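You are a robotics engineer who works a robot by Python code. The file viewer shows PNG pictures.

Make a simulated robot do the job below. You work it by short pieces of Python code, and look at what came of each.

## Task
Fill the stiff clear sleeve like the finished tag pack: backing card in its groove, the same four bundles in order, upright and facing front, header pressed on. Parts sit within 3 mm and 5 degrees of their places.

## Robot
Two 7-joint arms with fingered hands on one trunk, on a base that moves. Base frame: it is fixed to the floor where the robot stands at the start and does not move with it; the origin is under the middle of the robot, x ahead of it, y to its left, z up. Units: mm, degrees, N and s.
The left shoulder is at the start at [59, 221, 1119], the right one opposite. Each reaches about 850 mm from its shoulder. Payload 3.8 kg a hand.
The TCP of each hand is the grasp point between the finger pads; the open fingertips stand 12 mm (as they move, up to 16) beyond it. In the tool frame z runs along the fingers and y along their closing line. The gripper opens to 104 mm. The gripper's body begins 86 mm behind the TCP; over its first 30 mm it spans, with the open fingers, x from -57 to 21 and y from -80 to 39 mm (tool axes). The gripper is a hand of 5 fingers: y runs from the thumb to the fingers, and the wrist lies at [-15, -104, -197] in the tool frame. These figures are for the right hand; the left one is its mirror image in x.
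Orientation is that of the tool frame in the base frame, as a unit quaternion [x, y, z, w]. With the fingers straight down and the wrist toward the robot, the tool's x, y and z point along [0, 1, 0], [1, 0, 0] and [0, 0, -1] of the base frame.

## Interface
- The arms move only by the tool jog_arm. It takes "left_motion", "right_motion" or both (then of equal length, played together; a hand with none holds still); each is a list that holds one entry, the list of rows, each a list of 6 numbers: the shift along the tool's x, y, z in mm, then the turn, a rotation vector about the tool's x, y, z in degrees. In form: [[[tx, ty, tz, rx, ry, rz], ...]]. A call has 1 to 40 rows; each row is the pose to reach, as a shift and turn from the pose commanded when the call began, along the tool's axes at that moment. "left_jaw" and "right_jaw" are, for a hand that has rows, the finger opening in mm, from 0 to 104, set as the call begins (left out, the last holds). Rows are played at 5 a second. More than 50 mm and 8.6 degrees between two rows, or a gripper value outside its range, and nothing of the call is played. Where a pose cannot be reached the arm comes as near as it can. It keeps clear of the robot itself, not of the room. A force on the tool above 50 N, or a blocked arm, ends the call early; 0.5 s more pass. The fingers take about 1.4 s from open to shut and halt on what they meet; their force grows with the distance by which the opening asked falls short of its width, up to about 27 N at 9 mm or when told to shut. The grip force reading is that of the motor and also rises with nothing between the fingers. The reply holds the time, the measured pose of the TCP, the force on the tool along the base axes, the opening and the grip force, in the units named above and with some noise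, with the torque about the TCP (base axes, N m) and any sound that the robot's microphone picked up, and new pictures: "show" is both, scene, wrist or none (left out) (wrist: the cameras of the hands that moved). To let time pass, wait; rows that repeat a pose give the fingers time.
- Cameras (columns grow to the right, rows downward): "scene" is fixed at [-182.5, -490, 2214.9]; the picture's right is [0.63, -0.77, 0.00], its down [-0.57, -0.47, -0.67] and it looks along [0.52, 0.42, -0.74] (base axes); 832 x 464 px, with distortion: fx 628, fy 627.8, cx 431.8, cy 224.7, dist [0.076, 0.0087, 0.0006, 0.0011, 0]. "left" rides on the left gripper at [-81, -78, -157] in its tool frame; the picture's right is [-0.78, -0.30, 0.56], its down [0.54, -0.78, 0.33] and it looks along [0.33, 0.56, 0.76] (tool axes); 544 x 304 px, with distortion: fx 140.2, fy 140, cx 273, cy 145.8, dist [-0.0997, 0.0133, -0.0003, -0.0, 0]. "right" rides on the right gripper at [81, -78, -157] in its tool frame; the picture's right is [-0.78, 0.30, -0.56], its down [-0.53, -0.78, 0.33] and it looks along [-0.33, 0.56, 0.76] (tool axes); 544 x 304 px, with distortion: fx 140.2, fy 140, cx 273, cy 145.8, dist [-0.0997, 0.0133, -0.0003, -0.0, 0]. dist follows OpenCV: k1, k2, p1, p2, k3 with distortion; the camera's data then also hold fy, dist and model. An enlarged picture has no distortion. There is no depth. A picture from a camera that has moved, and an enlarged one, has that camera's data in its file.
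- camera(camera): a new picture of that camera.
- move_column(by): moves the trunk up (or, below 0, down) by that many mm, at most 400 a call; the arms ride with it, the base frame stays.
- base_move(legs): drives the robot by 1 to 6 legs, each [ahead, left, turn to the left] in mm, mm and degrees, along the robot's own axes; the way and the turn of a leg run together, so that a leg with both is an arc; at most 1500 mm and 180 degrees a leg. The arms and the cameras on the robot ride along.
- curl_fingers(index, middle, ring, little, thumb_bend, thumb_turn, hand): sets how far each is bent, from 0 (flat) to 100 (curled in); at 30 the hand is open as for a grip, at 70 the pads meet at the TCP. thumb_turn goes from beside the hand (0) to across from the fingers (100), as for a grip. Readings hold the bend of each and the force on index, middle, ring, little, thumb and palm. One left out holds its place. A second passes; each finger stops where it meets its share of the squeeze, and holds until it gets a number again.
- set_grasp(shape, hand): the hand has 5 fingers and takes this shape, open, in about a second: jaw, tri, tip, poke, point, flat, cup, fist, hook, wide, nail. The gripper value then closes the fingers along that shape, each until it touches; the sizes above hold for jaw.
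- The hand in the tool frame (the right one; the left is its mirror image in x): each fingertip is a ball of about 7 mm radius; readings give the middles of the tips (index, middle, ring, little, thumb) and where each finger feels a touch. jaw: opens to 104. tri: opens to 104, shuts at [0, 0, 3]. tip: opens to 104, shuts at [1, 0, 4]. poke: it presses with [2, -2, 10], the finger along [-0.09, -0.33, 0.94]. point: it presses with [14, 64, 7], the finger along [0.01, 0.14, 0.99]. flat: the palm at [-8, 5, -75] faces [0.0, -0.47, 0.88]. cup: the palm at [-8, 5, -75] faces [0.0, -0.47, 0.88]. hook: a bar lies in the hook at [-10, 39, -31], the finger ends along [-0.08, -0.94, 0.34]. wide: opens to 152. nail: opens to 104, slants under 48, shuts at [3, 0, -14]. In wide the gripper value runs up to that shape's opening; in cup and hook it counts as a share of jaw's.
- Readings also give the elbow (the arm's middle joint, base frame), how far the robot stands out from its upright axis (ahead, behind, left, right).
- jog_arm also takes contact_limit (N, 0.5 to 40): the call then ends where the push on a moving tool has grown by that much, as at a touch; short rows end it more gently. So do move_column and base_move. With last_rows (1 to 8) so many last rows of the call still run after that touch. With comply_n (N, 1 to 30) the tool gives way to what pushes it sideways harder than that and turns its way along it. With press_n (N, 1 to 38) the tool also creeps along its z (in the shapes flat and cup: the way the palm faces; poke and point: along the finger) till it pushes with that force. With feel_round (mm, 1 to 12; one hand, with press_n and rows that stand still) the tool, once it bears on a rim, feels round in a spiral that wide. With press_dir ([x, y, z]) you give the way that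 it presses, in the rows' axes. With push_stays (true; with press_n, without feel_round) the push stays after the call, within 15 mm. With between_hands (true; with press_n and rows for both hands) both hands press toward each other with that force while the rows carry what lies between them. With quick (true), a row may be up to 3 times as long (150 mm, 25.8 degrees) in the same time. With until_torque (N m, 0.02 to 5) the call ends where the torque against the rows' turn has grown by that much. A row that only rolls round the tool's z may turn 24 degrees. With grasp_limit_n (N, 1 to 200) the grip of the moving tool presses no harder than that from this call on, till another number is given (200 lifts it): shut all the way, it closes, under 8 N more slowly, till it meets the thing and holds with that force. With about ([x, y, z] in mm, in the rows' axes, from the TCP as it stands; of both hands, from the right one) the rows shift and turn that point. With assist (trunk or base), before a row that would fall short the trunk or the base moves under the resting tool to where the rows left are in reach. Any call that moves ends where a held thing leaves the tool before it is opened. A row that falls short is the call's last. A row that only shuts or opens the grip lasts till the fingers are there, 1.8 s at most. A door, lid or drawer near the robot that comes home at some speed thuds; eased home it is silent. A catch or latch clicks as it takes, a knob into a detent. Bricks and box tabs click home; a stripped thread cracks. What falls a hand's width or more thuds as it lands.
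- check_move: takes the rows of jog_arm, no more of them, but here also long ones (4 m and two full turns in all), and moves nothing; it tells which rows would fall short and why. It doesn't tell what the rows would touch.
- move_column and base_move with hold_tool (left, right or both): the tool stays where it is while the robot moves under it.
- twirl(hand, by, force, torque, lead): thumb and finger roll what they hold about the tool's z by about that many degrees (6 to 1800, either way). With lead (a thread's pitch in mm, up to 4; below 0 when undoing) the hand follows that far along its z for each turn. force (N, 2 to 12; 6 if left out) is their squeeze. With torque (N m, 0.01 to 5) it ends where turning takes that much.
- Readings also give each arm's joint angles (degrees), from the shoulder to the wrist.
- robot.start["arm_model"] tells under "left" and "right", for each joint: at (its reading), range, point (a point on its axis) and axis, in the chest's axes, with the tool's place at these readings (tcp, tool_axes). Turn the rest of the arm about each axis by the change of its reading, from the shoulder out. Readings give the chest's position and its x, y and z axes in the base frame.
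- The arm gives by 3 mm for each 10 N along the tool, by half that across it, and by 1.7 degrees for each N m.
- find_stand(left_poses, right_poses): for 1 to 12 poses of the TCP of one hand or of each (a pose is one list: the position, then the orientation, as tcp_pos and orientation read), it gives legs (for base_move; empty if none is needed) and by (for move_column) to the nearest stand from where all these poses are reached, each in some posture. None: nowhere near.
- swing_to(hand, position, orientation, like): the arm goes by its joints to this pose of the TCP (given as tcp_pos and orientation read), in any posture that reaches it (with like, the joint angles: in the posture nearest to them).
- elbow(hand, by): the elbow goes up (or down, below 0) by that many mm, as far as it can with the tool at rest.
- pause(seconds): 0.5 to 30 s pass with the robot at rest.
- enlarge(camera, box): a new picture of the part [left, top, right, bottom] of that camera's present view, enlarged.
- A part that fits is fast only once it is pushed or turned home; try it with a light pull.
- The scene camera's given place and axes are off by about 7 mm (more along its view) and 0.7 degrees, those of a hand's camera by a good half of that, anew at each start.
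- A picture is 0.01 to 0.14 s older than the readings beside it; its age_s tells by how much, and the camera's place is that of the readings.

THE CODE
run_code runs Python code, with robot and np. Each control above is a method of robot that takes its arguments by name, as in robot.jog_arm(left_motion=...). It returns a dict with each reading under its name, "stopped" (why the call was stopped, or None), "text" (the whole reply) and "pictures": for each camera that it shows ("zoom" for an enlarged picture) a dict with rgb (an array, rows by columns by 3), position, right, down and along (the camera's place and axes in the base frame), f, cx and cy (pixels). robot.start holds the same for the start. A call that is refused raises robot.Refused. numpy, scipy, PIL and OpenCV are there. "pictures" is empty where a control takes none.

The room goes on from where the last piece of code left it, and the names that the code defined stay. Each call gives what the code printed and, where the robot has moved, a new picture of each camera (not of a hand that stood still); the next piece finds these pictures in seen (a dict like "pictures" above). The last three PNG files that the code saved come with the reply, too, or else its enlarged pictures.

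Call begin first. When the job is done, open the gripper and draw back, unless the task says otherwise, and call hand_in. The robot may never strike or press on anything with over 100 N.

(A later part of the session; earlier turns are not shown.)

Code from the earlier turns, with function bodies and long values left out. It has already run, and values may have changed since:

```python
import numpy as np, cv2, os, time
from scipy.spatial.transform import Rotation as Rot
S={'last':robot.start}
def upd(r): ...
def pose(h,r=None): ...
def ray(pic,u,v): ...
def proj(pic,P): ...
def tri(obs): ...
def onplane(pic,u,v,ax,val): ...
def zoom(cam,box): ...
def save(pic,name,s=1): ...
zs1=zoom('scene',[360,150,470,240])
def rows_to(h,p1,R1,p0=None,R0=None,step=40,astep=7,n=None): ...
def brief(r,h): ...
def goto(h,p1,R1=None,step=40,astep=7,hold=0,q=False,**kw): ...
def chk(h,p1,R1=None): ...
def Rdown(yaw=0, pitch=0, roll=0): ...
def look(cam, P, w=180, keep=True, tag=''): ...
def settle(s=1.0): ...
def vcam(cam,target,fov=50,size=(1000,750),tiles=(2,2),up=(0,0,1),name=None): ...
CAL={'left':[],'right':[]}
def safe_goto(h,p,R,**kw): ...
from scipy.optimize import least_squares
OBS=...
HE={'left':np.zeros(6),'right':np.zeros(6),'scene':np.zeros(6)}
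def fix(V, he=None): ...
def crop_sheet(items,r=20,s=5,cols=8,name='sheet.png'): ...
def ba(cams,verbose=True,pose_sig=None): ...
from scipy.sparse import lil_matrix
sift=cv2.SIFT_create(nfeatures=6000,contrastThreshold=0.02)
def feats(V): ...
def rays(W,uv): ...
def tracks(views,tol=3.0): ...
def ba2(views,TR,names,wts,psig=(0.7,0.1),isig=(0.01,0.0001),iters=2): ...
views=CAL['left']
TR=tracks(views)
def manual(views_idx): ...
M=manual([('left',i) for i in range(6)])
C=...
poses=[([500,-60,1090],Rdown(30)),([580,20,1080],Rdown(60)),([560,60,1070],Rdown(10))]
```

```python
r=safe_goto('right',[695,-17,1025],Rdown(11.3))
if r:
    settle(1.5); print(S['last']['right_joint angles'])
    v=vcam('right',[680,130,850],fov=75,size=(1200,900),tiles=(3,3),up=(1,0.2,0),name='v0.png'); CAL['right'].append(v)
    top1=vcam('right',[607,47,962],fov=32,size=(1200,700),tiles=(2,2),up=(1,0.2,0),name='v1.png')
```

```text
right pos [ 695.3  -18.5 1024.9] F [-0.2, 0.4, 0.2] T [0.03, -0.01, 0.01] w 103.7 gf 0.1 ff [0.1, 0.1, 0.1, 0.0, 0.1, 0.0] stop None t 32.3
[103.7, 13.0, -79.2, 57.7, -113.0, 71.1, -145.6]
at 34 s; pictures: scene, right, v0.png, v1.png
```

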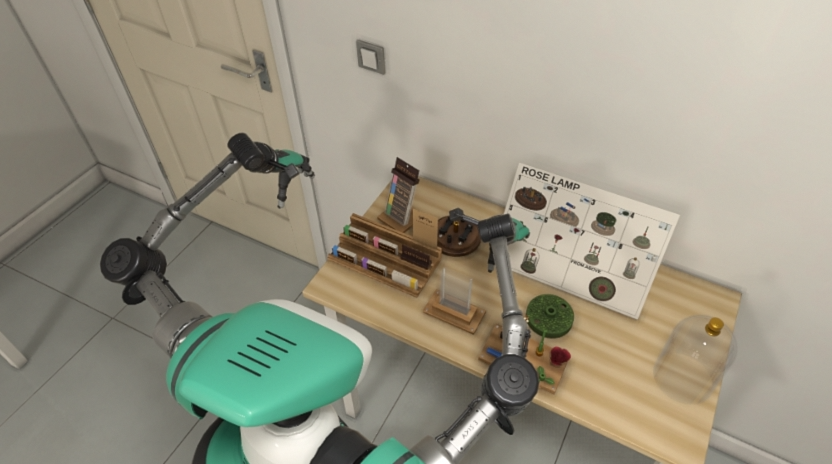

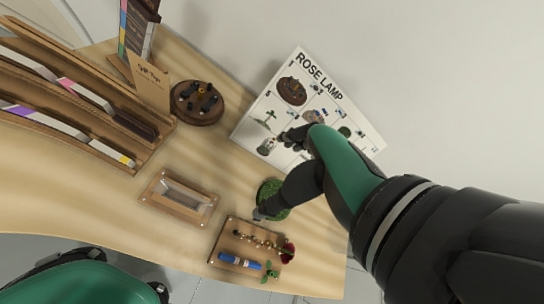

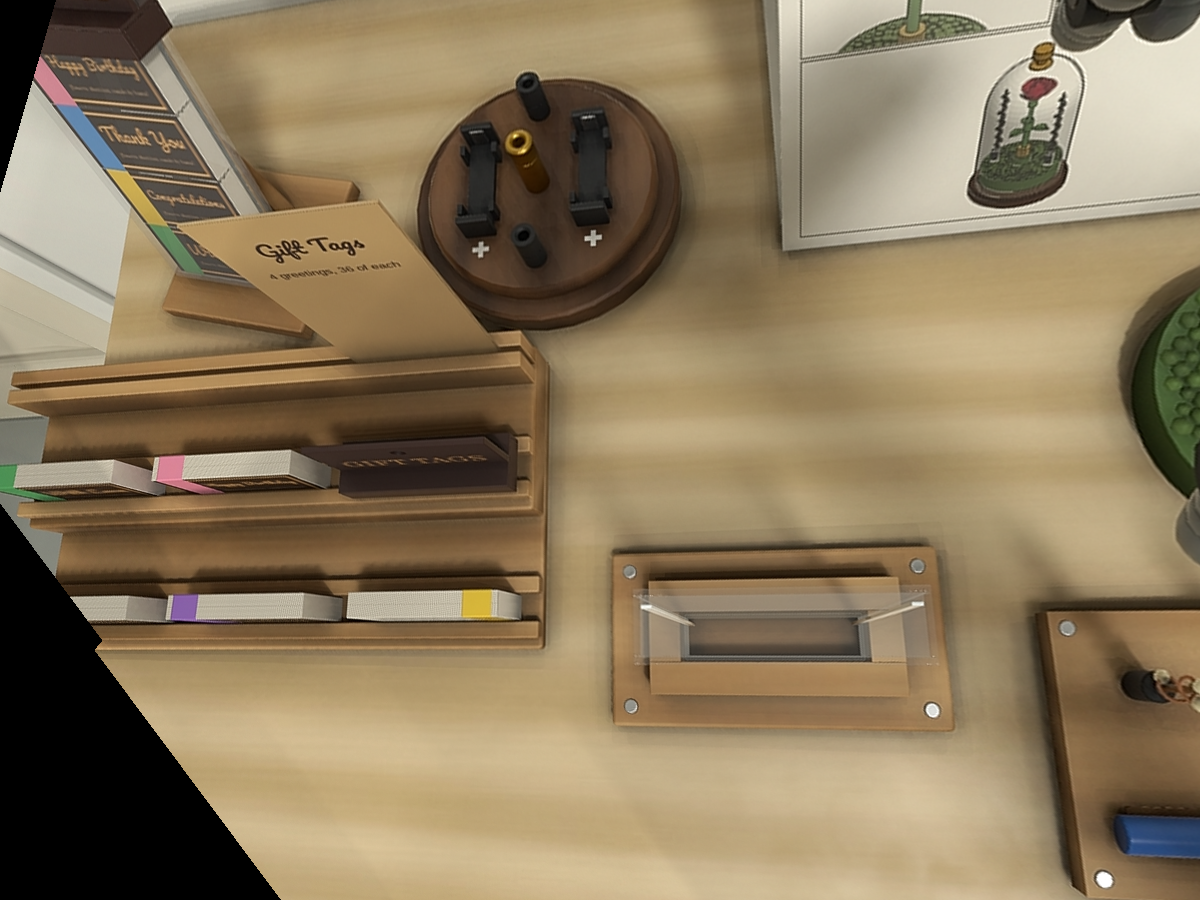

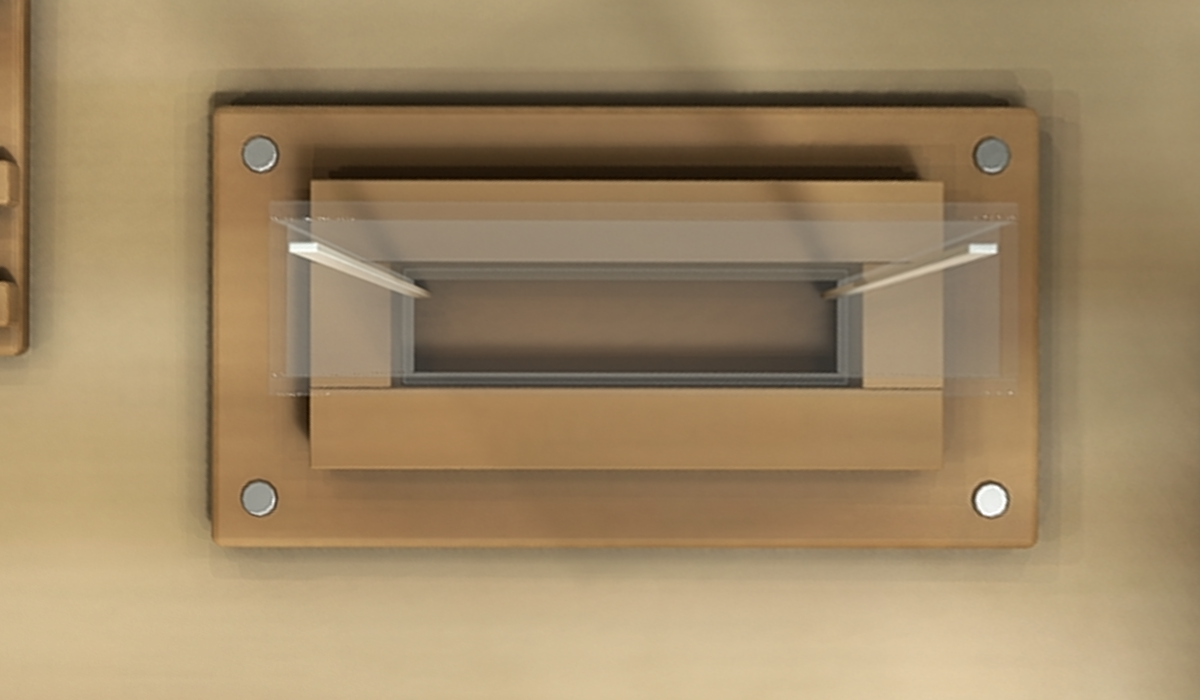

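```python
OBS['right']={0:dict(BL=(691,500),FL=(698,587),FR=(923,554),BR=(901,463),tBL=(1014,481),tFL=(1071,645),plus=(652,300),poster=(786,294)),
1:dict(BL=(689,526),FL=(694,636),FR=(940,636),tBL=(1036,571),plus=(655,266),poster=(799,294),ribL=(805,452),ribR=(998,452)),
2:dict(BL=(630,571),FL=(631,706),FR=(932,710),BR=(917,565),tBL=(1067,628),tFL=(1103,879),plus=(593,238),poster=(784,250),ribL=(646,606),ribR=(917,604))}
idx=[('left',i) for i in range(6)]+[('right',i) for i in range(3)]
views=[CAL[c][i] for c,i in idx]
TR=tracks(views,tol=5); print(len(TR),np.bincount([len(t) for t in TR]))
M=manual(idx)
names=[f'_{k}' if False else None for k in range(len(TR))]
C,Pv,out=ba2(views,TR+list(M.values()),names+list(M),[1.5]*len(TR)+[2]*len(M),psig=(1.0,0.15),isig=(0.003,0.0005),iters=3)
for n,p in out.items(): print(n,p)
```

```text
1790 [   0    0 1050  340  189  111   66   27    6    1]
tracks 1803 median px 0.2 bad 220
tracks 1583 median px 0.18 bad 2
tracks 1581 median px 0.18 bad 0
left [ 2.72  2.34  1.18 -0.49  0.23 -0.4 ] [-0.0007, -0.0002]
right [-1.69 -1.6  -5.48 -0.33 -0.42 -0.29] [-0.0019, -0.0001]
[[-0.32  1.56 -0.54  0.09  0.01  0.04]
 [ 0.05 -0.54 -0.11  0.01  0.01  0.03]
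 [ 0.17  0.5   0.94  0.01  0.04  0.08]
 [-0.68 -0.28  0.46  0.08 -0.02 -0.  ]
 [ 0.68 -0.48 -0.66 -0.02  0.02 -0.04]
 [ 0.48 -0.76 -0.33 -0.06 -0.16 -0.01]
 [-0.73  0.41 -0.4  -0.01  0.01 -0.  ]
 [ 0.13 -0.89 -0.27  0.   -0.01  0.05]
 [ 0.22  0.49  0.91 -0.    0.08 -0.02]]
BL [625.7  118.14 808.97]
FL [564.78 105.98 809.07]
FR [590.7  -22.65 809.24]
tBL [634.97 -71.1  814.74]
tFL [541.04 -89.8  814.63]
plus [791.44 166.87 825.17]
ribL [606.47  84.27 961.  ]
ribR [620.56  12.72 961.1 ]
brass [822.41 204.66 859.84]
poster [804.46  69.66 803.72]
cTL [703.23 264.53 978.66]
cTR [717.77 191.75 977.4 ]
BR [651.56 -10.97 808.17]
at 34 s; pictures: none, as the robot has not moved
```

```python
HE['left']=C['left'][:6].copy(); HE['right']=C['right'][:6].copy()
def fix(V,he=None):
    he=HE[V['cam']] if he is None else he
    Rc=V['Rc']; dR=Rc@Rot.from_rotvec(he[3:],degrees=True).as_matrix()@Rc.T
    W=dict(V); W['position']=V['position']+Rc@he[:3]
    if 'Pv' in V:
        W['position']=W['position']+V['Pv'][:3]; dR=Rot.from_rotvec(V['Pv'][3:],degrees=True).as_matrix()@dR
    for k in ('right','down','along'): W[k]=dR@V[k]
    return W
for V,p in zip(views,Pv): V['Pv']=p.copy()
YAW=11.35
RW=Rot.from_euler('z',YAW,degrees=True).as_matrix(); OW=np.array([608.19,47.63,0])
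def toW(P): return (np.array(P,float)-OW)@RW
def toB(Q): return np.array(Q,float)@RW.T+OW
MAP={'X':[],'D':[],'id':[]}
for k,t in enumerate(TR):
    P,e=tri([(fix(views[i]),*uv) for i,uv in t.items()])
    ds=np.array([ray(fix(views[i]),*uv)[1] for i,uv in t.items()])
    ang=np.degrees(np.arccos(np.clip((ds@ds.T).min(),-1,1)))
    if e.max()<0.5 and ((len(t)>=3 and ang>8) or ang>20):
        for i,uv in t.items():
            j=np.argmin(np.linalg.norm(views[i]['kp']-np.array(uv),axis=1))
            MAP['X'].append(P); MAP['D'].append(views[i]['de'][j]); MAP['id'].append(k)
for k in MAP: MAP[k]=np.array(MAP[k])
print(len(set(MAP['id'])))
SCR={n:out[n] for n in ('BL','FL','FR','BR','tBL','tFL','plus','ribL','ribR')}
for n,p in out.items(): print(n,toW(p))
def ortho(V,axis,val,r0,r1,s=8,grid=10):
    # picture rectified on a plane of the work frame. axis 2: top view (right=-v, up=+u); axis 0: front view (right=-v, up=z); axis 1: side view (right=u, up=z)
    W=fix(V); a=np.arange(0,abs(r0[1]-r0[0])*s)/s; b=np.arange(0,abs(r1[1]-r1[0])*s)/s
    A,B=np.meshgrid((r0[1]-a) if axis!=1 else (r0[0]+a),r1[1]-b)
    Q={2:(B,A,0*A+val),0:(0*A+val,A,B),1:(A,0*A+val,B)}[axis]
    px=proj(W,toB(np.stack(Q,-1).reshape(-1,3))).reshape(A.shape+(2,)).astype(np.float32)
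    im=cv2.remap(V['rgb'],px[...,0],px[...,1],cv2.INTER_CUBIC)
    for g in np.arange(np.ceil(r0[0]/grid)*grid,r0[1]+1e-6,grid):
        x=int(round(((r0[1]-g) if axis!=1 else (g-r0[0]))*s)); cv2.line(im,(x,0),(x,8),(255,0,0),1); cv2.putText(im,'%g'%g,(x+2,20),cv2.FONT_HERSHEY_SIMPLEX,0.4,(0,0,255),1)
    for g in np.arange(np.ceil(r1[0]/grid)*grid,r1[1]+1e-6,grid):
        y=int(round((r1[1]-g)*s)); cv2.line(im,(0,y),(8,y),(255,0,0),1); cv2.putText(im,'%g'%g,(10,y+4),cv2.FONT_HERSHEY_SIMPLEX,0.4,(0,0,255),1)
    return im
L,Rr=CAL['left'],CAL['right']
def T(*o): 
    P,e=tri([(fix(V),u,v) for V,u,v in o]); return toW(P),e
print('yellow top back-left',T((L[3],491,515),(Rr[1],451,523),(L[5],489,543),(Rr[2],347,592),(L[2],482,498)))
print('pink top front-left',T((L[3],319,403),(Rr[1],270,411),(L[0],311,477),(L[2],353,344)))
print('green top front-left',T((L[3],139,400),(Rr[1],91,413),(L[0],118,517),(L[2],203,301)))
print('blue top front-left',T((L[3],101,521),(Rr[1],79,542),(L[2],154,411)))
print('header top left',T((L[0],484,419),(Rr[1],435,385),(L[1],512,346),(L[4],510,394)))
print('header top right',T((L[0],649,388),(Rr[1],601,385),(L[1],658,409),(L[4],662,408)))
print('table corner',T((L[1],39,567),(L[4],53,831),(L[5],160,789),(Rr[1],36,836)))
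top1['Pv']=Rr[2]['Pv']
save(ortho(top1,2,961,(-50,50),(-20,20),s=12,grid=5),'v0.png')
```

```text
701
BL [ 31.04  65.68 808.97]
FL [-31.08  65.75 809.07]
FR [-30.98 -65.47 809.24]
tBL [   2.9  -121.68  814.74]
tFL [ -92.88 -121.52  814.63]
plus [203.13  80.84 825.17]
ribL [  5.52  36.26 961.  ]
ribR [  5.26 -36.66 961.1 ]
brass [240.94 111.8  859.84]
poster [196.77 -17.03 803.72]
cTL [135.87 193.95 978.66]
cTR [135.8  119.73 977.4 ]
BR [ 30.99 -65.99 808.17]
yellow top back-left (array([ 20.92, 194.83, 842.15]), array([0.31, 0.22, 1.51, 1.37, 0.7 ]))
pink top front-left (array([ 75.48, 291.84, 864.87]), array([0.33, 0.49, 0.33, 0.96]))
green top front-left (array([ 75.04, 388.53, 864.01]), array([0.36, 0.49, 0.34, 1.03]))
blue top front-left (array([  9.63, 387.88, 843.55]), array([0.73, 0.67, 0.37]))
header top left (array([ 80.91, 200.23, 882.56]), array([1.18, 0.53, 0.13, 0.93]))
header top right (array([ 79.39, 115.05, 886.41]), array([0.61, 0.55, 0.96, 0.31]))
table corner (array([-128.75,  397.97,  797.04]), array([0.56, 0.41, 0.36, 0.37]))
at 34 s; pictures: v0.png
```

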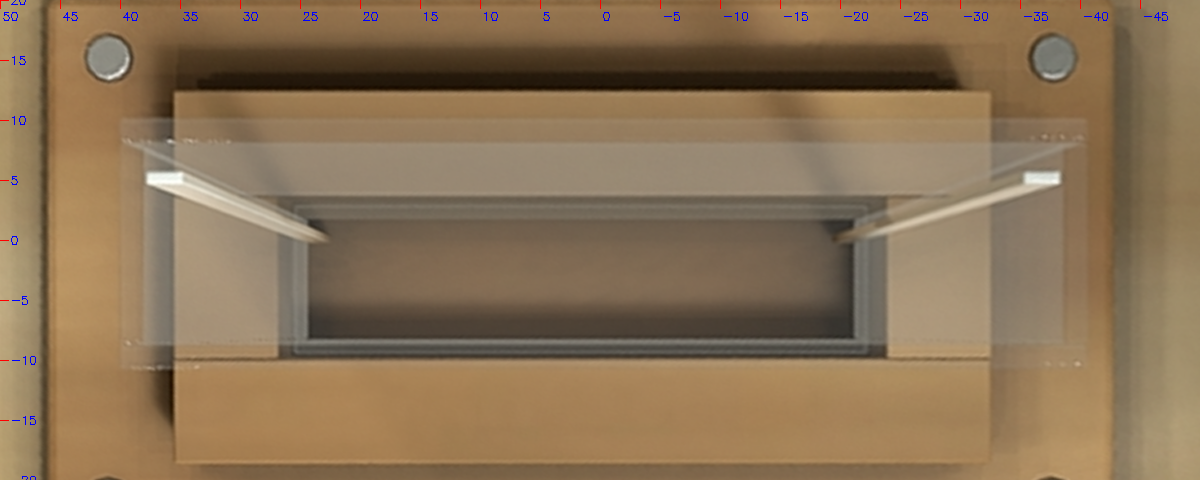

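```python
a=ortho(L[5],2,843,(100,400),(-5,35),s=4); b=ortho(Rr[1],2,843,(100,400),(-5,35),s=4); c=ortho(L[4],2,843,(100,400),(-5,35),s=4)
d=ortho(L[5],2,864.5,(100,400),(60,100),s=4); e=ortho(Rr[1],2,864.5,(100,400),(60,100),s=4); f=ortho(L[0],2,864.5,(100,400),(60,100),s=4)
save(np.vstack([a,b,c,d,e,f]),'v0.png')
a=ortho(L[3],0,9.6,(100,400),(795,855),s=4); b=ortho(L[3],0,75.3,(100,400),(820,895),s=4); c=ortho(Rr[0],0,75.3,(100,400),(820,895),s=4)
save(np.vstack([a,b,c]),'v1.png')
```

```text
at 34 s; pictures: v0.png, v1.png
```

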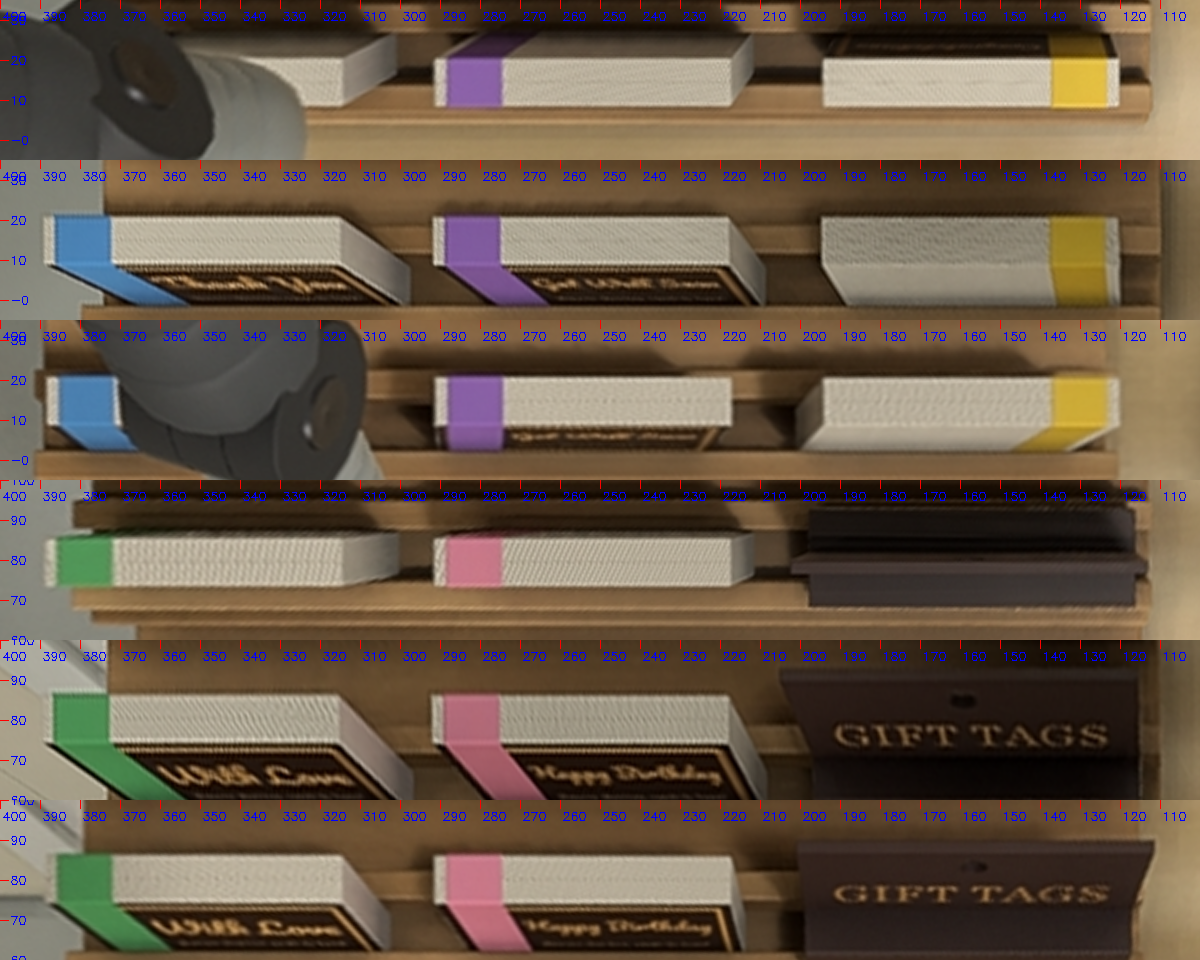

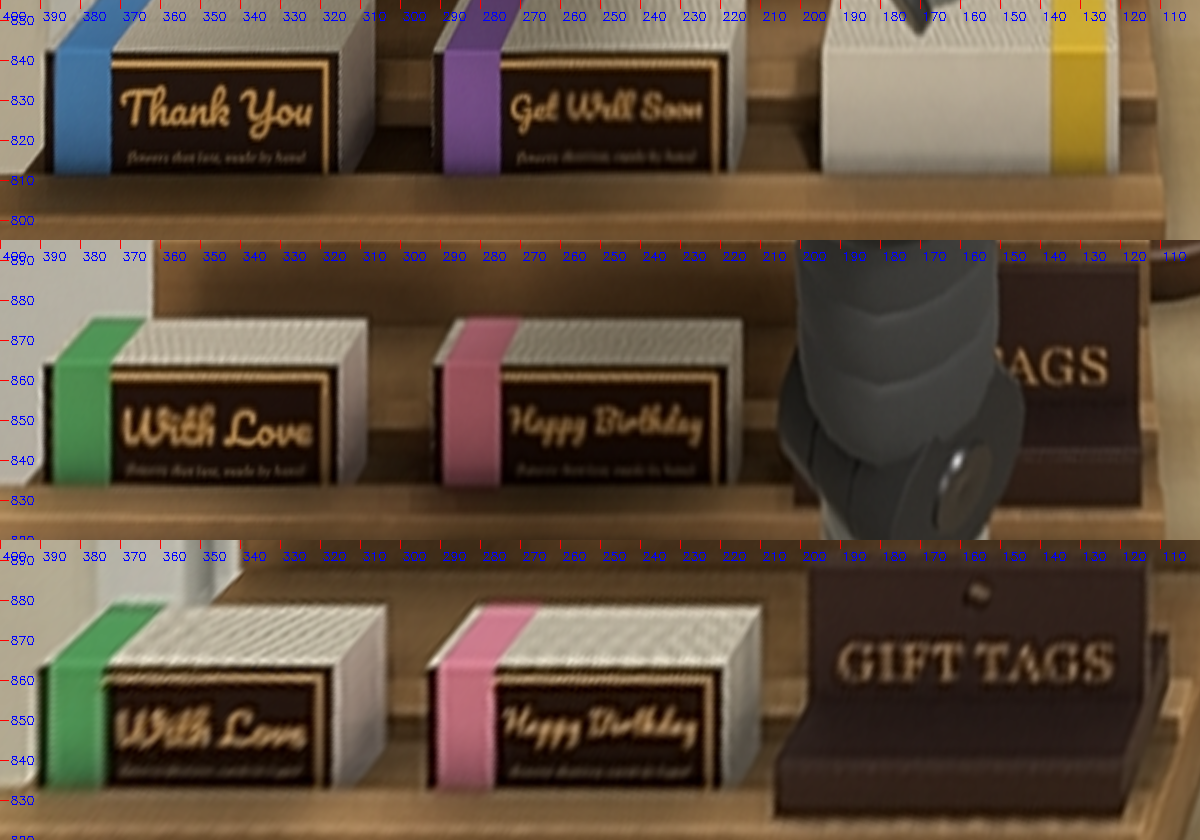

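```python
AM=robot.start['arm_model']
def fk_chest(h,q,pts=False):
    m=AM[h]; R=np.eye(3); t=np.zeros(3); J=[]
    for i in range(7):
        a=np.array(m['axis'][i]); a=a/np.linalg.norm(a); p=np.array(m['point'][i])
        J.append((R@p+t,R@a))
        Ri=Rot.from_rotvec(a*np.radians(q[i]-m['at'][i])).as_matrix()
        t=R@(p-Ri@p)+t; R=R@Ri
    P=R@np.array(m['tcp'])+t; Rt=R@np.array(m['tool_axes']).T
    return (P,Rt,J) if pts else (P,Rt)
def chest(r=None):
    r=r or S['last']; return np.array(r['chest position'],float),np.array(r['chest axes'],float).T
def fk(h,q,ch=None):
    c,Rc=ch or chest(); P,R=fk_chest(h,q); return c+Rc@P,Rc@R
def ik(h,p,R,q0,ch=None,n=60,margin=3):
    c,Rc=ch or chest(); pt=Rc.T@(np.array(p)-c); Rt=Rc.T@R
    lo,hi=np.array(AM[h]['range']).T; lo=lo+margin; hi=hi-margin; q=np.clip(np.array(q0,float),lo,hi)
    for k in range(n):
        P,Rm,J=fk_chest(h,q,True)
        e=np.r_[pt-P,200*Rot.from_matrix(Rt@Rm.T).as_rotvec()]
        if np.linalg.norm(e)<0.5: break
        Jm=np.array([np.r_[np.cross(a,P-o),200*a] for o,a in J]).T
        free=np.ones(7,bool)
        for _ in range(3):
            Jf=Jm*free; dq=np.degrees(Jf.T@np.linalg.solve(Jf@Jf.T+100*np.eye(6),e))
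            b=((q<=lo)&(dq<0))|((q>=hi)&(dq>0))
            if not b.any(): break
            free&=~b
        q=np.clip(q+dq*min(1,20/max(1e-9,abs(dq).max())),lo,hi)
    return q,np.linalg.norm(e)
for h in ('left','right'):
    print(fk(h,S['last'][h+'_joint angles'])[0],pose(h)[0])
def sols(h,p,R,ch=None,N=25):
    lo,hi=np.array(AM[h]['range']).T; rng=np.random.default_rng(0); o=[]
    for k in range(N):
        q,e=ik(h,p,R,lo+(hi-lo)*rng.random(7),ch)
        if e<1: o.append(q)
    return o
def marg(h,q):
    lo,hi=np.array(AM[h]['range']).T; return np.minimum(q-lo,hi-q).min()
for nm,Q in [('yellow',[14.6,157.3,835]),('sleeve',[0,0,990])]:
  for h in ('left','right'):
    for yw in (-135,-90,-45,0,45,90,135,180):
        o=sols(h,toB(Q),Rdown(YAW+yw),N=12)
        if o:
            q=max(o,key=lambda q:marg(h,q)); print(nm,h,yw,len(o),q.round(0),round(marg(h,q)))
```

```text
[ 479.4   451.25 1111.08] [ 479.5  450.3 1112.1]
[ 694.35  -16.93 1024.81] [ 695.5  -18.4 1024.7]
yellow left -135 3 [103.  -3. 144.  29.  63.  99.  39.] 3
yellow left -90 6 [ 67.  40. -51.  69.  94. -77. -62.] 38
yellow left -45 4 [  38.   19.   -8.   94. -142.   84.  159.] 13
yellow left 0 6 [  91.   51.  -95.  101. -134.   65. -107.] 30
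yellow left 45 5 [  94.   36.  -98.   89. -129.   93.  -67.] 22
yellow left 90 1 [  90.   20.  -92.   62. -118.  111.  -39.] 4
yellow right 0 4 [  82.  -17.  -80.   47. -143.   67. -122.] 6
yellow right 45 1 [ 110.  -20. -140.   44.  151.  -28.  -17.] 3
sleeve left -90 1 [ 94.  26. -70.  66. 102. -76. -41.] 39
sleeve left -45 4 [ 131.   28. -123.   88.  -74.   40. -159.] 13
sleeve left 0 5 [  93.   24.  -72.   89. -132.   93. -111.] 22
sleeve left 45 3 [ 107.    9.  -91.   68. -118.  108.  -71.] 7
sleeve right -45 2 [ 132.   -9. -129.   64.  -78.   74.  -82.] 14
sleeve right 0 3 [  95.   14.  -74.   81. -126.   81. -128.] 34
sleeve right 45 1 [ 136.    6. -139.   72.  161.  -35.  -30.] 3
sleeve right 90 1 [ 98.  -1. -64.  31. 101. -89. -68.] 22
at 34 s; pictures: none, as the robot has not moved
```

```python
r=safe_goto('right',[450,-150,1130],Rdown(10))
settle(1)
print('leg foot',onplane(fix(Rr[0]),655,862,2,0))
vl=vcam('left',[250,0,500],fov=90,size=(1000,800),tiles=(2,2),name='v0.png')
vr=vcam('right',[250,0,500],fov=90,size=(1000,800),tiles=(2,2),name='v1.png')
```

```text
right pos [ 447.3 -147.7 1129.4] F [-0.9, 0.6, -0.3] T [0.02, 0.0, 0.02] w 103.7 gf 0.0 ff [0.0, 0.0, 0.1, 0.0, 0.0, 0.0] stop None t 35.9
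leg foot [451.69 361.27   0.  ]
at 37 s; pictures: scene, right, v0.png, v1.png
```

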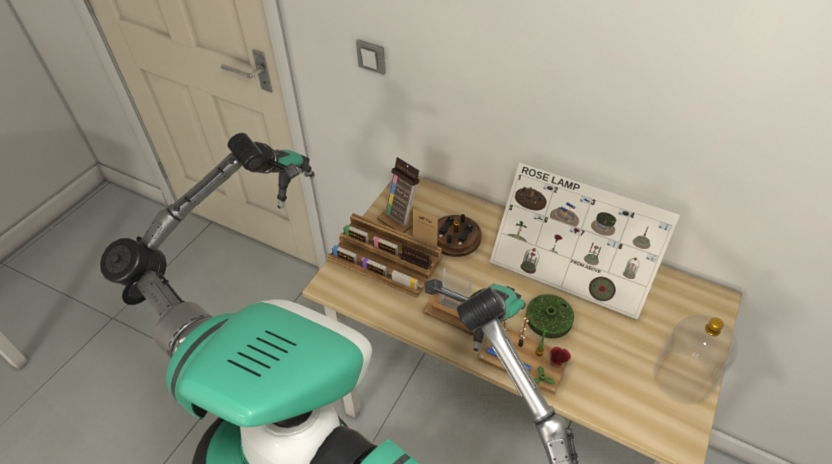

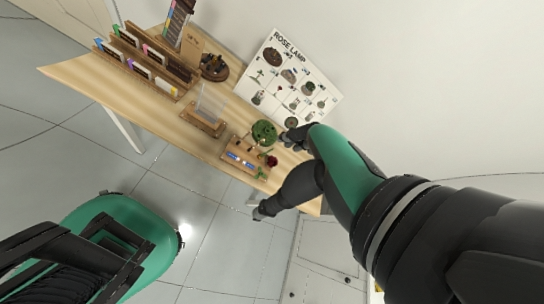

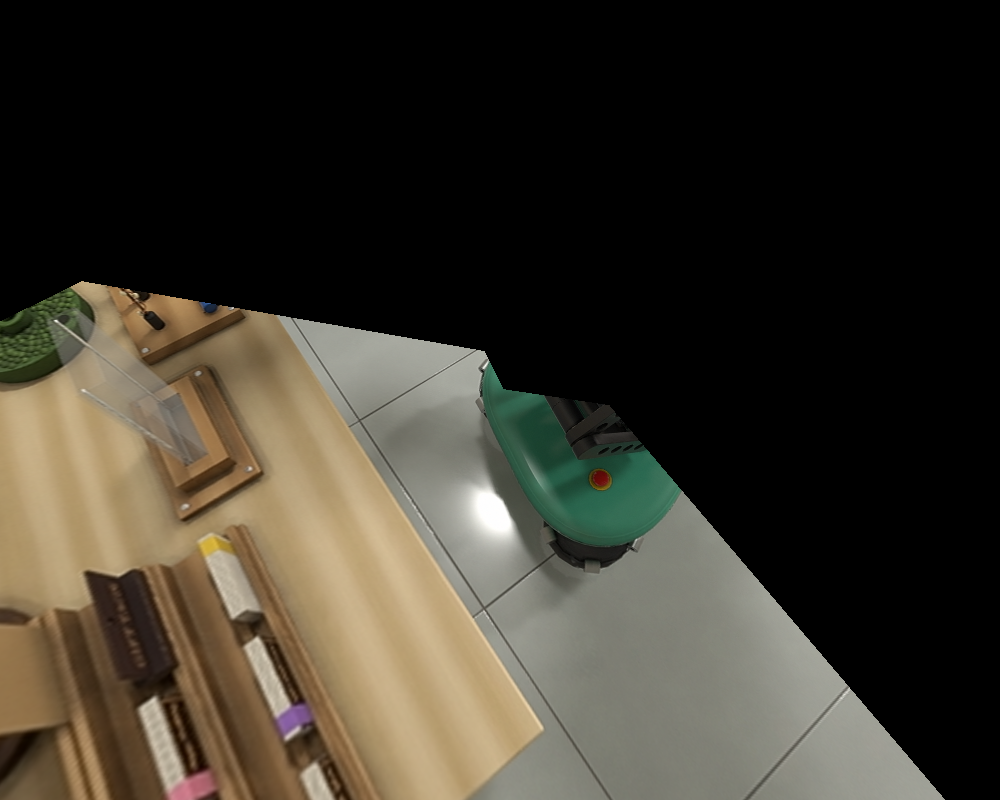

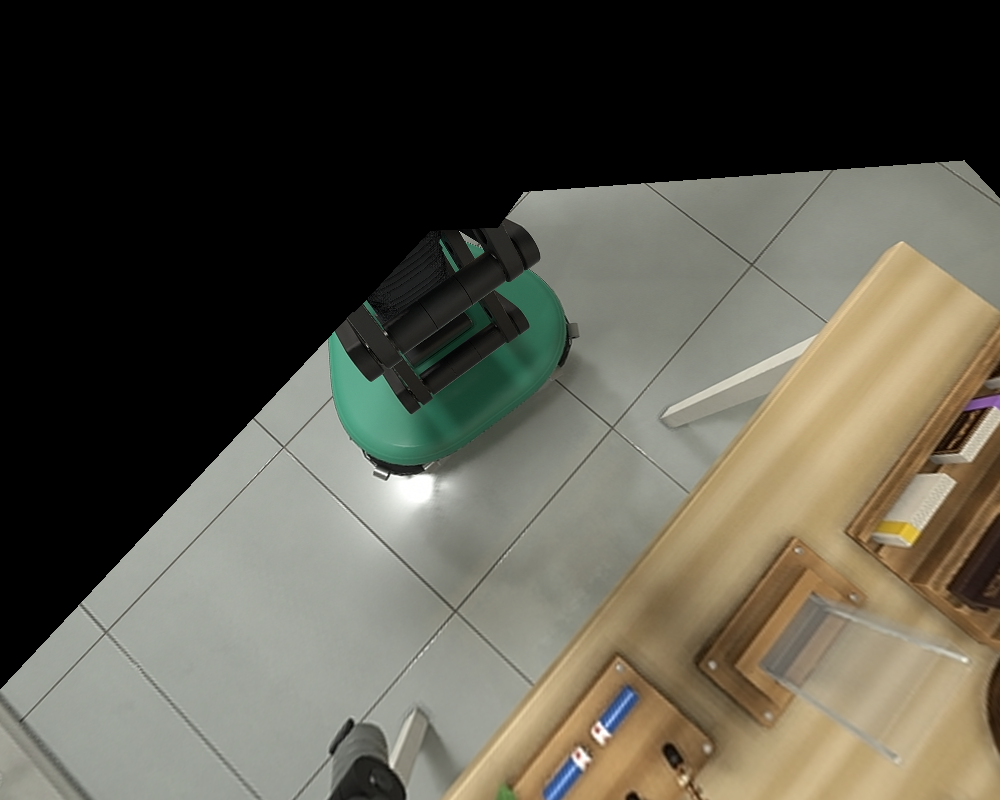

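```python
W=fix(vr)
for nm,uv,z in [('base front',(500,425),200),('FL wheel',(578,330),60),('FR wheel',(380,478),60),('leg',(665,420),0),('leg2',(418,708),0),('knee L',(535,258),600),('knee R',(375,375),600),('knee L',(535,258),750),('knee R',(375,375),750)]:
    print(nm,onplane(W,*uv,2,z))
print('far table edge',toW(onplane(fix(Rr[1]),600,73,2,800)),toW(onplane(fix(L[0]),500,55,2,800)))
print('pack base corners',[toW(onplane(fix(L[5]),*uv,2,810)) for uv in [(196,227),(375,268),(413,88)]])
print('pack hdr',T((Rr[0],270,152),(zs1|{'cam':'scene','Rc':np.eye(3)},324,36)))
def ch_at(dx,dy,dth,dz=0):
    c,Rc=chest(); x,y,th=S['last']['robot x, y, heading']; Rz=Rot.from_euler('z',dth,degrees=True).as_matrix()
    return Rz@(c-[x,y,0])+[x+dx,y+dy,dz],Rz@Rc
ch=ch_at(130,0,11.35)
for nm,Q in [('table',[-70,230,835]),('sleeve',[0,0,990]),('sleeveHi',[0,0,1120]),('card',[136,157,1040]),('green',[80,351,860])]:
  for h in ('left',):
    for yw in ((-110,-90,0,70,90) if nm=='table' else (0,)):
        o=sols(h,toB(Q),Rdown(YAW+yw),ch=ch,N=20)
        for sg in (1,-1):
            oo=[q for q in o if np.sign(q[5])==sg]
            if oo:
                q=max(oo,key=lambda q:marg(h,q)); print(nm,h,yw,len(oo),q.round(0),round(marg(h,q)))
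print(S['last']['left_joint angles'],S['last']['right_joint angles'])
```

```text
base front [239.92   0.82 200.  ]
FL wheel [149.94 318.24  60.  ]
FR wheel [ 152.69 -300.73   60.  ]
leg [466.92 365.44   0.  ]
leg2 [ 639.76 -545.07    0.  ]
knee L [114.68 162.96 600.  ]
knee R [ 118.03 -126.77  600.  ]
knee L [166.81 110.6  750.  ]
knee R [ 169.43 -116.27  750.  ]
far table edge [415.74 117.49 800.  ] [408.62 145.31 800.  ]
pack base corners [array([194.42, 350.31, 810.  ]), array([170.97, 254.87, 810.  ]), array([266.62, 230.19, 810.  ])]
pack hdr (array([298.4 , 354.44, 980.28]), array([15.11, 15.11]))
table left -110 5 [ 41.  52. -34. 107. -84.  91. 110.] 24
table left -110 4 [ 52.  59. -49. 107. 103. -82. -72.] 33
table left -90 5 [ 32.  56. -27. 115. -89.  79. 127.] 29
table left -90 3 [ 34.  59. -30. 115.  93. -77. -53.] 29
table left 0 5 [ 127.   64. -140.  141. -143.   61.  -86.] 3
table left 0 4 [ 25.  61. -35. 141.  27. -83.  60.] 3
table left 70 5 [  95.   44. -103.  124. -119.  111.  -29.] 4
table left 70 4 [ 120.   34. -128.  124.   75.  -93.  158.] 14
table left 90 3 [ 106.   37. -113.  116. -101.  107.  -11.] 8
table left 90 2 [ 102.   38. -109.  116.   77. -110.  169.] 3
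sleeve left 0 3 [ 129.   17. -108.  109. -103.   74.  -86.] 35
sleeve left 0 3 [112.  20. -91. 109.  65. -88.  89.] 27
sleeveHi left 0 4 [139.  18. -99.  99. -89.  81. -99.] 31
sleeveHi left 0 4 [ 115.   16.  -74.   99.   71. -102.   78.] 13
card left 0 4 [  95.   34.  -66.   91. -124.   89. -129.] 26
card left 0 4 [104.  36. -78.  91.  64. -83.  54.] 32
green left 0 5 [  40.   58.  -29.  108. -134.   71. -148.] 24
green left 0 4 [ 61.  68. -57. 108.  53. -61.  41.] 36
[-21.0, 93.0, 59.2, 103.9, 83.3, -84.1, 25.5] [111.5, 56.8, -65.5, 121.6, -96.4, 94.6, -126.5]
at 37 s; pictures: none, as the robot has not moved
```

```python
r=upd(robot.base_move(legs=[[130,0,0],[0,0,11.35]])); print(r['stopped'],r['robot x, y, heading'],r['chest position'])
settle(1.5)
def localize(V,verbose=True,gate=25,extra=None):
    V.pop('Pv',None)
    kp,de=feats(V); W=fix(V)
    px=proj(W,MAP['X']); front=(MAP['X']-W['position'])@W['along']>50
    D=2-2*de@MAP['D'].T
    near=(np.linalg.norm(kp[:,None]-px[None],axis=2)<gate*V['f']/780)&front
    D=np.where(near,D,9); j=D.argmin(1); d=D[np.arange(len(kp)),j]
    D2=np.where(MAP['id'][None]==MAP['id'][j][:,None],9,D).min(1)
    ok=(d<0.16)&(d<0.7*D2)
    X=MAP['X'][j[ok]]; uv=kp[ok]
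    if extra: X=np.vstack([X]+[x for x,_ in extra]); uv=np.vstack([uv]+[u for _,u in extra])
    def res(p,m):
        V['Pv']=p; return np.r_[((proj(fix(V),X[m])-uv[m])*780/V['f']*1.5).ravel(),p/np.array([3,3,3,.4,.4,.4])]
    m=np.ones(len(X),bool); p=np.zeros(6)
    for fs in (5,1.5,0.7):
        s=least_squares(res,p,args=(m,),loss='cauchy',f_scale=fs); p=s.x
    e=np.linalg.norm(res(p,m)[:-6].reshape(-1,2),axis=1)/1.5; m=e<1.0
    s=least_squares(res,p,args=(m,)); V['Pv']=s.x; sd=np.sqrt(np.diag(np.linalg.inv(s.jac.T@s.jac)))
    if verbose: print('loc',V['cam'],'n',m.sum(),'/',len(m),'med %.2f'%np.median(e[m]),'dP(W)',s.x[:3]@RW,'dR(W)',s.x[3:]@RW,'sd',sd)
    return V
vl=localize(vcam('left',toB([80,200,850]),fov=70,size=(1200,900),tiles=(3,3),name='v0.png'))
vr=localize(vcam('right',toB([80,100,850]),fov=70,size=(1200,900),tiles=(3,3),up=(1,.2,0),name='v1.png'))
```

```text
None [130.1, -4.0, 11.4] [147.7, 3.0, 1133.2]
loc left n 68 / 137 med 0.40 dP(W) [-0.72 -2.56 -0.2 ] dR(W) [0.17 0.06 0.18] sd [0.6  0.58 0.4  0.06 0.07 0.06]
loc right n 268 / 379 med 0.32 dP(W) [0.4  0.02 0.37] dR(W) [-0.04 -0.08 -0.08] sd [0.25 0.23 0.19 0.02 0.03 0.02]
at 41 s; pictures: scene, right, left, v0.png, v1.png
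```

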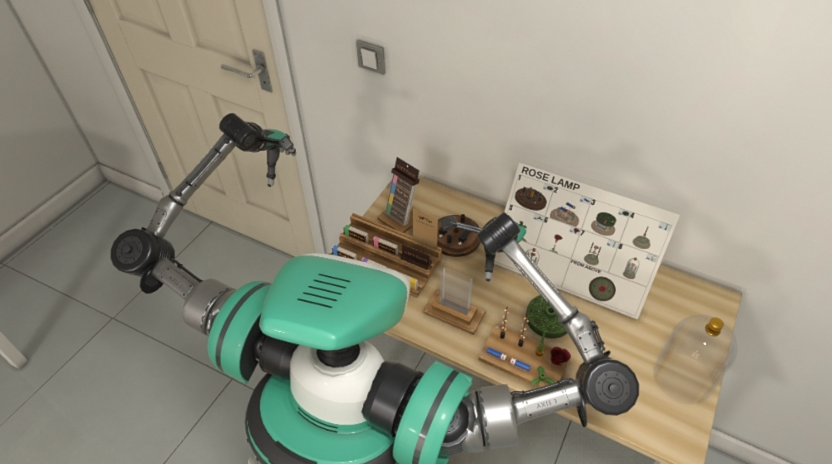

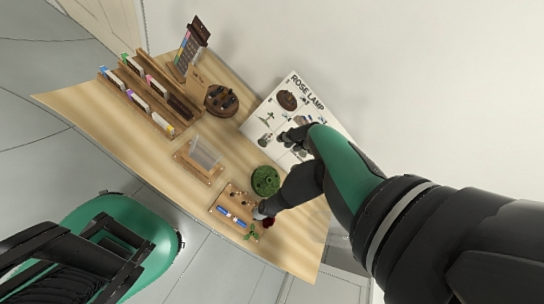

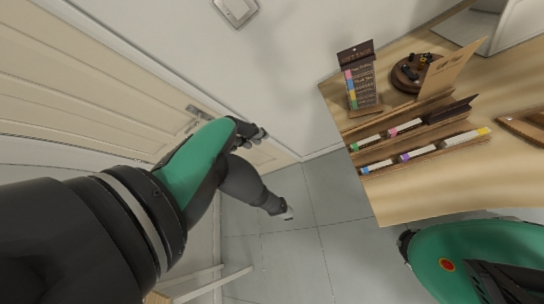

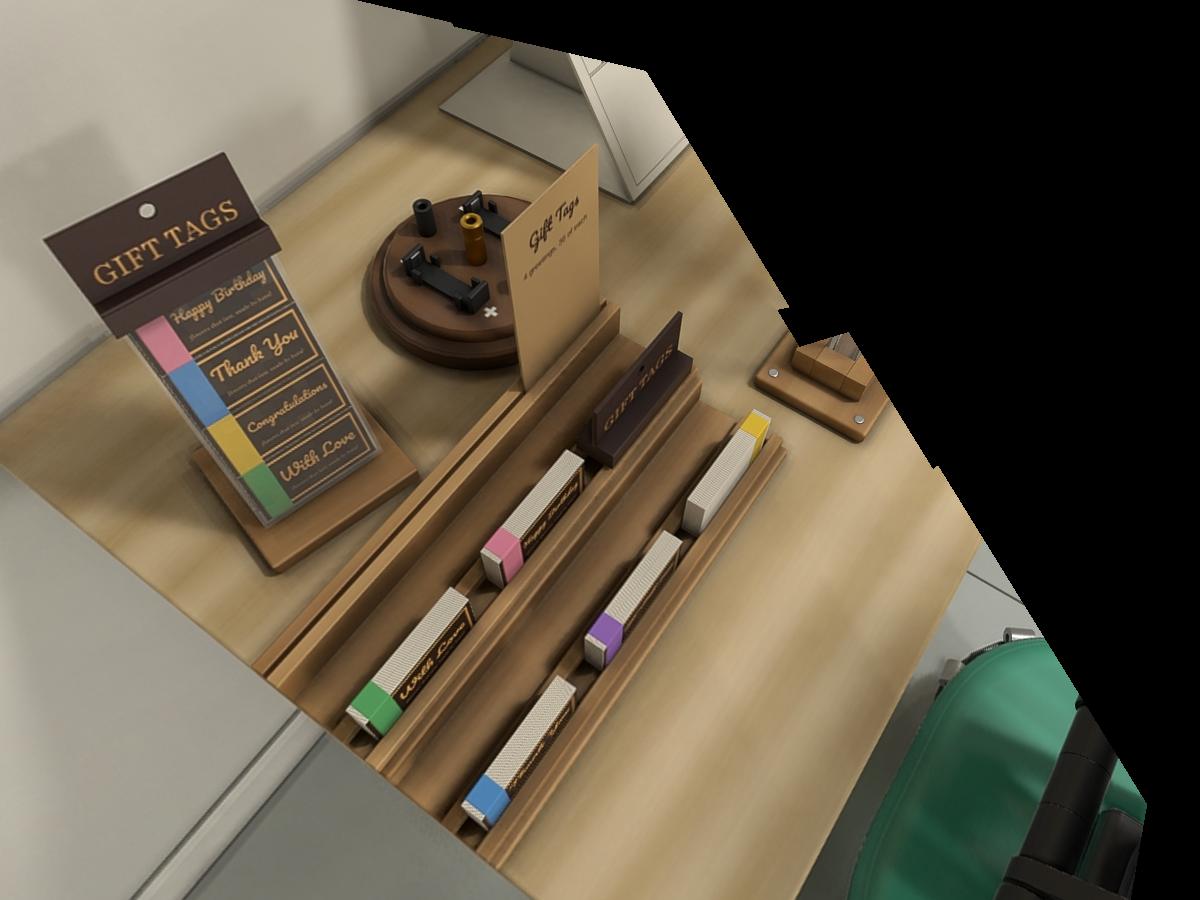

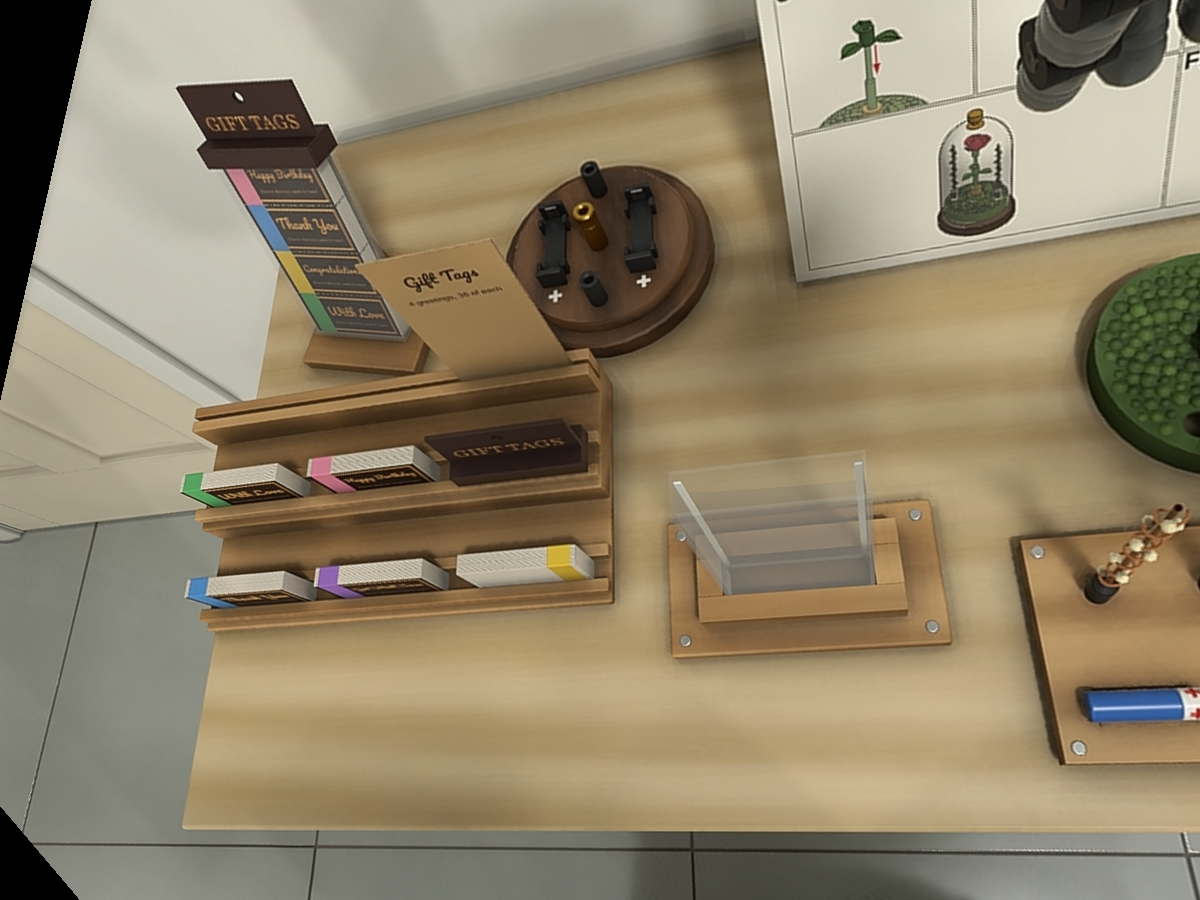

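```python
print('pack hdr TL',T((vl,44,238),(vr,177,87),(Rr[0],270,152)),'TR',T((vl,224,152),(vr,291,80),(Rr[0],360,136)))
print('pack sleeve bottom FL',T((vl,266,528),(Rr[1],268,263),(L[0],246,314)))
def Rw(yaw=0,pitch=0,roll=0): return Rdown(YAW+yaw,pitch,roll)
CAMT={'left':np.array([-81,-78,-157.]),'right':np.array([81,-78,-157.])}
q0=np.array(S['last']['left_joint angles'])
best=[]
tgt=np.array([241,285,930.]); nb=np.array([.97,-.245,0])
for yw in (45,60,75,90):
  for pit in (0,15,30):
    for cu,cv in [(240,120),(270,120),(300,120),(270,170),(300,170),(330,170),(240,60),(270,60)]:
        R=Rw(yw,pit); 
        cz=1050-(R@(-CAMT['left']))[2]
        cam=toB([cu,cv,cz]); p=cam-R@CAMT['left']
        d=np.array([cu,cv,cz])-tgt; sc=d@nb/np.linalg.norm(d)
        for qq in (q0,[104,36,-78,91,64,-83,100]):
            q,e=ik('left',p,R,qq,n=40)
            if e<1: best.append((round(sc,3),yw,pit,toW(p).round(0),[cu,cv,round(cz)],q.round(0))); break
best.sort(key=lambda b:-b[0])
for b in best[:12]: print(b)
```

```text
pack hdr TL (array([277.94, 322.17, 996.41]), array([0.47, 0.55, 0.21])) TR (array([258.41, 240.56, 995.32]), array([0.16, 0.08, 0.21]))
pack sleeve bottom FL (array([212.15, 337.21, 818.06]), array([0.22, 0.95, 0.83]))
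(np.float64(0.265), 45, 30, array([ 316.,  221., 1050.]), [270, 60, 1147], array([ 106.,   -3., -100.,   25.,   36.,  -75.,   82.]))
(np.float64(0.265), 60, 30, array([ 273.,  227., 1050.]), [270, 60, 1147], array([ 106.,   -7., -103.,   22.,   38.,  -89.,   88.]))
(np.float64(0.25), 45, 30, array([ 316.,  281., 1050.]), [270, 120, 1147], array([107.,  10., -99.,  39.,  34., -75.,  83.]))
(np.float64(0.25), 60, 30, array([ 273.,  287., 1050.]), [270, 120, 1147], array([ 108.,    7., -102.,   39.,   37.,  -91.,   91.]))
(np.float64(0.25), 75, 30, array([ 230.,  282., 1050.]), [270, 120, 1147], array([ 108.,    1., -104.,   33.,   40., -104.,   97.]))
(np.float64(0.228), 45, 30, array([ 316.,  331., 1050.]), [270, 170, 1147], array([107.,  17., -98.,  44.,  33., -73.,  82.]))
(np.float64(0.228), 60, 30, array([ 273.,  337., 1050.]), [270, 170, 1147], array([ 108.,   15., -101.,   46.,   35.,  -89.,   90.]))
(np.float64(0.228), 75, 30, array([ 230.,  332., 1050.]), [270, 170, 1147], array([ 109.,   11., -104.,   42.,   39., -104.,   97.]))
(np.float64(0.228), 90, 30, array([ 189.,  316., 1050.]), [270, 170, 1147], array([ 113.,    0., -124.,   31.,   63., -111.,  105.]))
(np.float64(0.227), 45, 15, array([ 295.,  259., 1050.]), [270, 120, 1181], array([109.,   6., -93.,  31.,  48., -78.,  72.]))
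(np.float64(0.227), 60, 15, array([ 258.,  261., 1050.]), [270, 120, 1181], array([110.,   5., -96.,  34.,  48., -92.,  85.]))
(np.float64(0.227), 75, 15, array([ 222.,  253., 1050.]), [270, 120, 1181], array([ 110.,   -0.,  -98.,   28.,   50., -104.,   94.]))
at 41 s; pictures: none, as the robot has not moved
```

```python
def wpose(h,r=None):
    p,R=pose(h,r); Rr_=RW.T@R@Rdown(0).T
    e=Rot.from_matrix(Rr_).as_euler('ZYX',degrees=True); return toW(p),np.array([e[0],-e[1],e[2]])
def brief(r,h):
    q,e=wpose(h,r); F=np.array(r.get(h+'_mean force',r[h+'_ft_force']))@RW
    print(h,'W',q,'ypr',e,'F',F,'T',np.array(r[h+'_torque'])@RW,'w',r.get(h+'_gripper_width'),'ff',r.get(h+'_finger forces'),'stop',r['stopped'],'t',r['time_s'], {k:v for k,v in r.items() if 'sound' in k or 'heard' in k or 'mic' in k} or '')
def jaw(h,w,n=3,**kw):
    r=upd(robot.jog_arm(**{h+'_motion':[[[0]*6]*n],h+'_jaw':w},**kw)); return r
r=upd(robot.set_grasp(shape='tri',hand='left')); print(r['left_fingertips'],r['left_bend'])
for w in (60,40,30,20,12,0,30):
    r=jaw('left',w,n=5); print(w,r['left_gripper_width'],r['left_fingertips'],r['left_finger forces'])
print(r['left_joint angles'])
for Q in ([136,157,1020],[0,0,1130]):
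    chk('left',toB(Q),Rw())
```

```text
[[-7.6, 57.9, 3.0], [9.2, 58.1, 3.9], [26.2, -7.6, -49.9], [37.7, -8.9, -56.6], [0.1, -61.2, 1.4]] [31.0, 30.0, 92.0, 93.0, 30.0, 97.0]
60 59.6 [[-7.6, 37.0, 4.1], [7.5, 37.0, 3.6], [25.2, -7.1, -55.9], [37.1, -8.1, -61.4], [0.0, -38.4, 2.7]] [0.0, 0.0, 0.1, 0.1, 0.0, 0.0]
40 40.2 [[-7.6, 28.1, 4.1], [8.2, 27.7, 3.5], [25.2, -7.1, -55.9], [36.3, -7.4, -61.9], [-0.3, -28.0, 3.1]] [0.0, 0.1, 0.1, 0.1, 0.0, 0.0]
30 28.6 [[-7.9, 21.9, 3.7], [9.2, 22.2, 3.6], [25.2, -7.1, -55.9], [37.1, -8.2, -60.7], [0.7, -22.2, 3.1]] [0.1, 0.0, 0.0, 0.1, 0.0, 0.0]
20 18.6 [[-9.1, 16.3, 3.8], [9.4, 16.7, 4.5], [24.8, -7.2, -55.4], [37.4, -8.0, -62.0], [0.2, -18.2, 3.1]] [0.1, 0.0, 0.0, 0.0, 0.0, 0.1]
12 11.2 [[-9.6, 12.5, 3.9], [9.7, 14.3, 3.3], [25.2, -7.2, -54.8], [35.9, -8.1, -62.6], [-0.7, -13.7, 3.4]] [0.1, 0.1, 0.0, 0.0, 0.0, 0.0]
0 0.0 [[-9.8, -0.6, 2.1], [10.0, -5.7, -0.7], [24.8, -6.8, -62.2], [36.0, -6.9, -68.6], [-2.4, 10.2, -2.4]] [0.0, 0.0, 0.0, 0.0, 0.1, 0.1]
30 12.8 [[-7.1, 3.1, -0.8], [9.9, -2.9, -6.9], [24.4, -6.8, -54.7], [35.7, -8.0, -62.5], [-0.1, 9.6, -6.2]] [0.0, 0.0, 0.0, 0.1, 0.1, 0.0]
[-21.0, 93.0, 59.2, 103.9, 83.3, -84.1, 25.5]
every row is in reach
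left fingertips at the last pose, as now bent (base frame): [[714.0, 222.0, 1020.0], [705.0, 238.0, 1026.0], [698.0, 252.0, 1074.0], [695.0, 262.0, 1081.0], [719.0, 230.0, 1025.0]]
left hand would fall short: row 11, 12, 13 (row 11: joint 2 at its end (1 is at the shoulder); short by 7.0 mm and 0.0 degrees; another posture of the arm reaches the last pose; with assist the robot looks for a place from which the rows are in reach)
left fingertips at the last pose, as now bent (base frame): [[612.0, 41.0, 1130.0], [603.0, 57.0, 1136.0], [596.0, 71.0, 1184.0], [593.0, 81.0, 1191.0], [617.0, 49.0, 1135.0]]
at 59 s; pictures: scene, left
```

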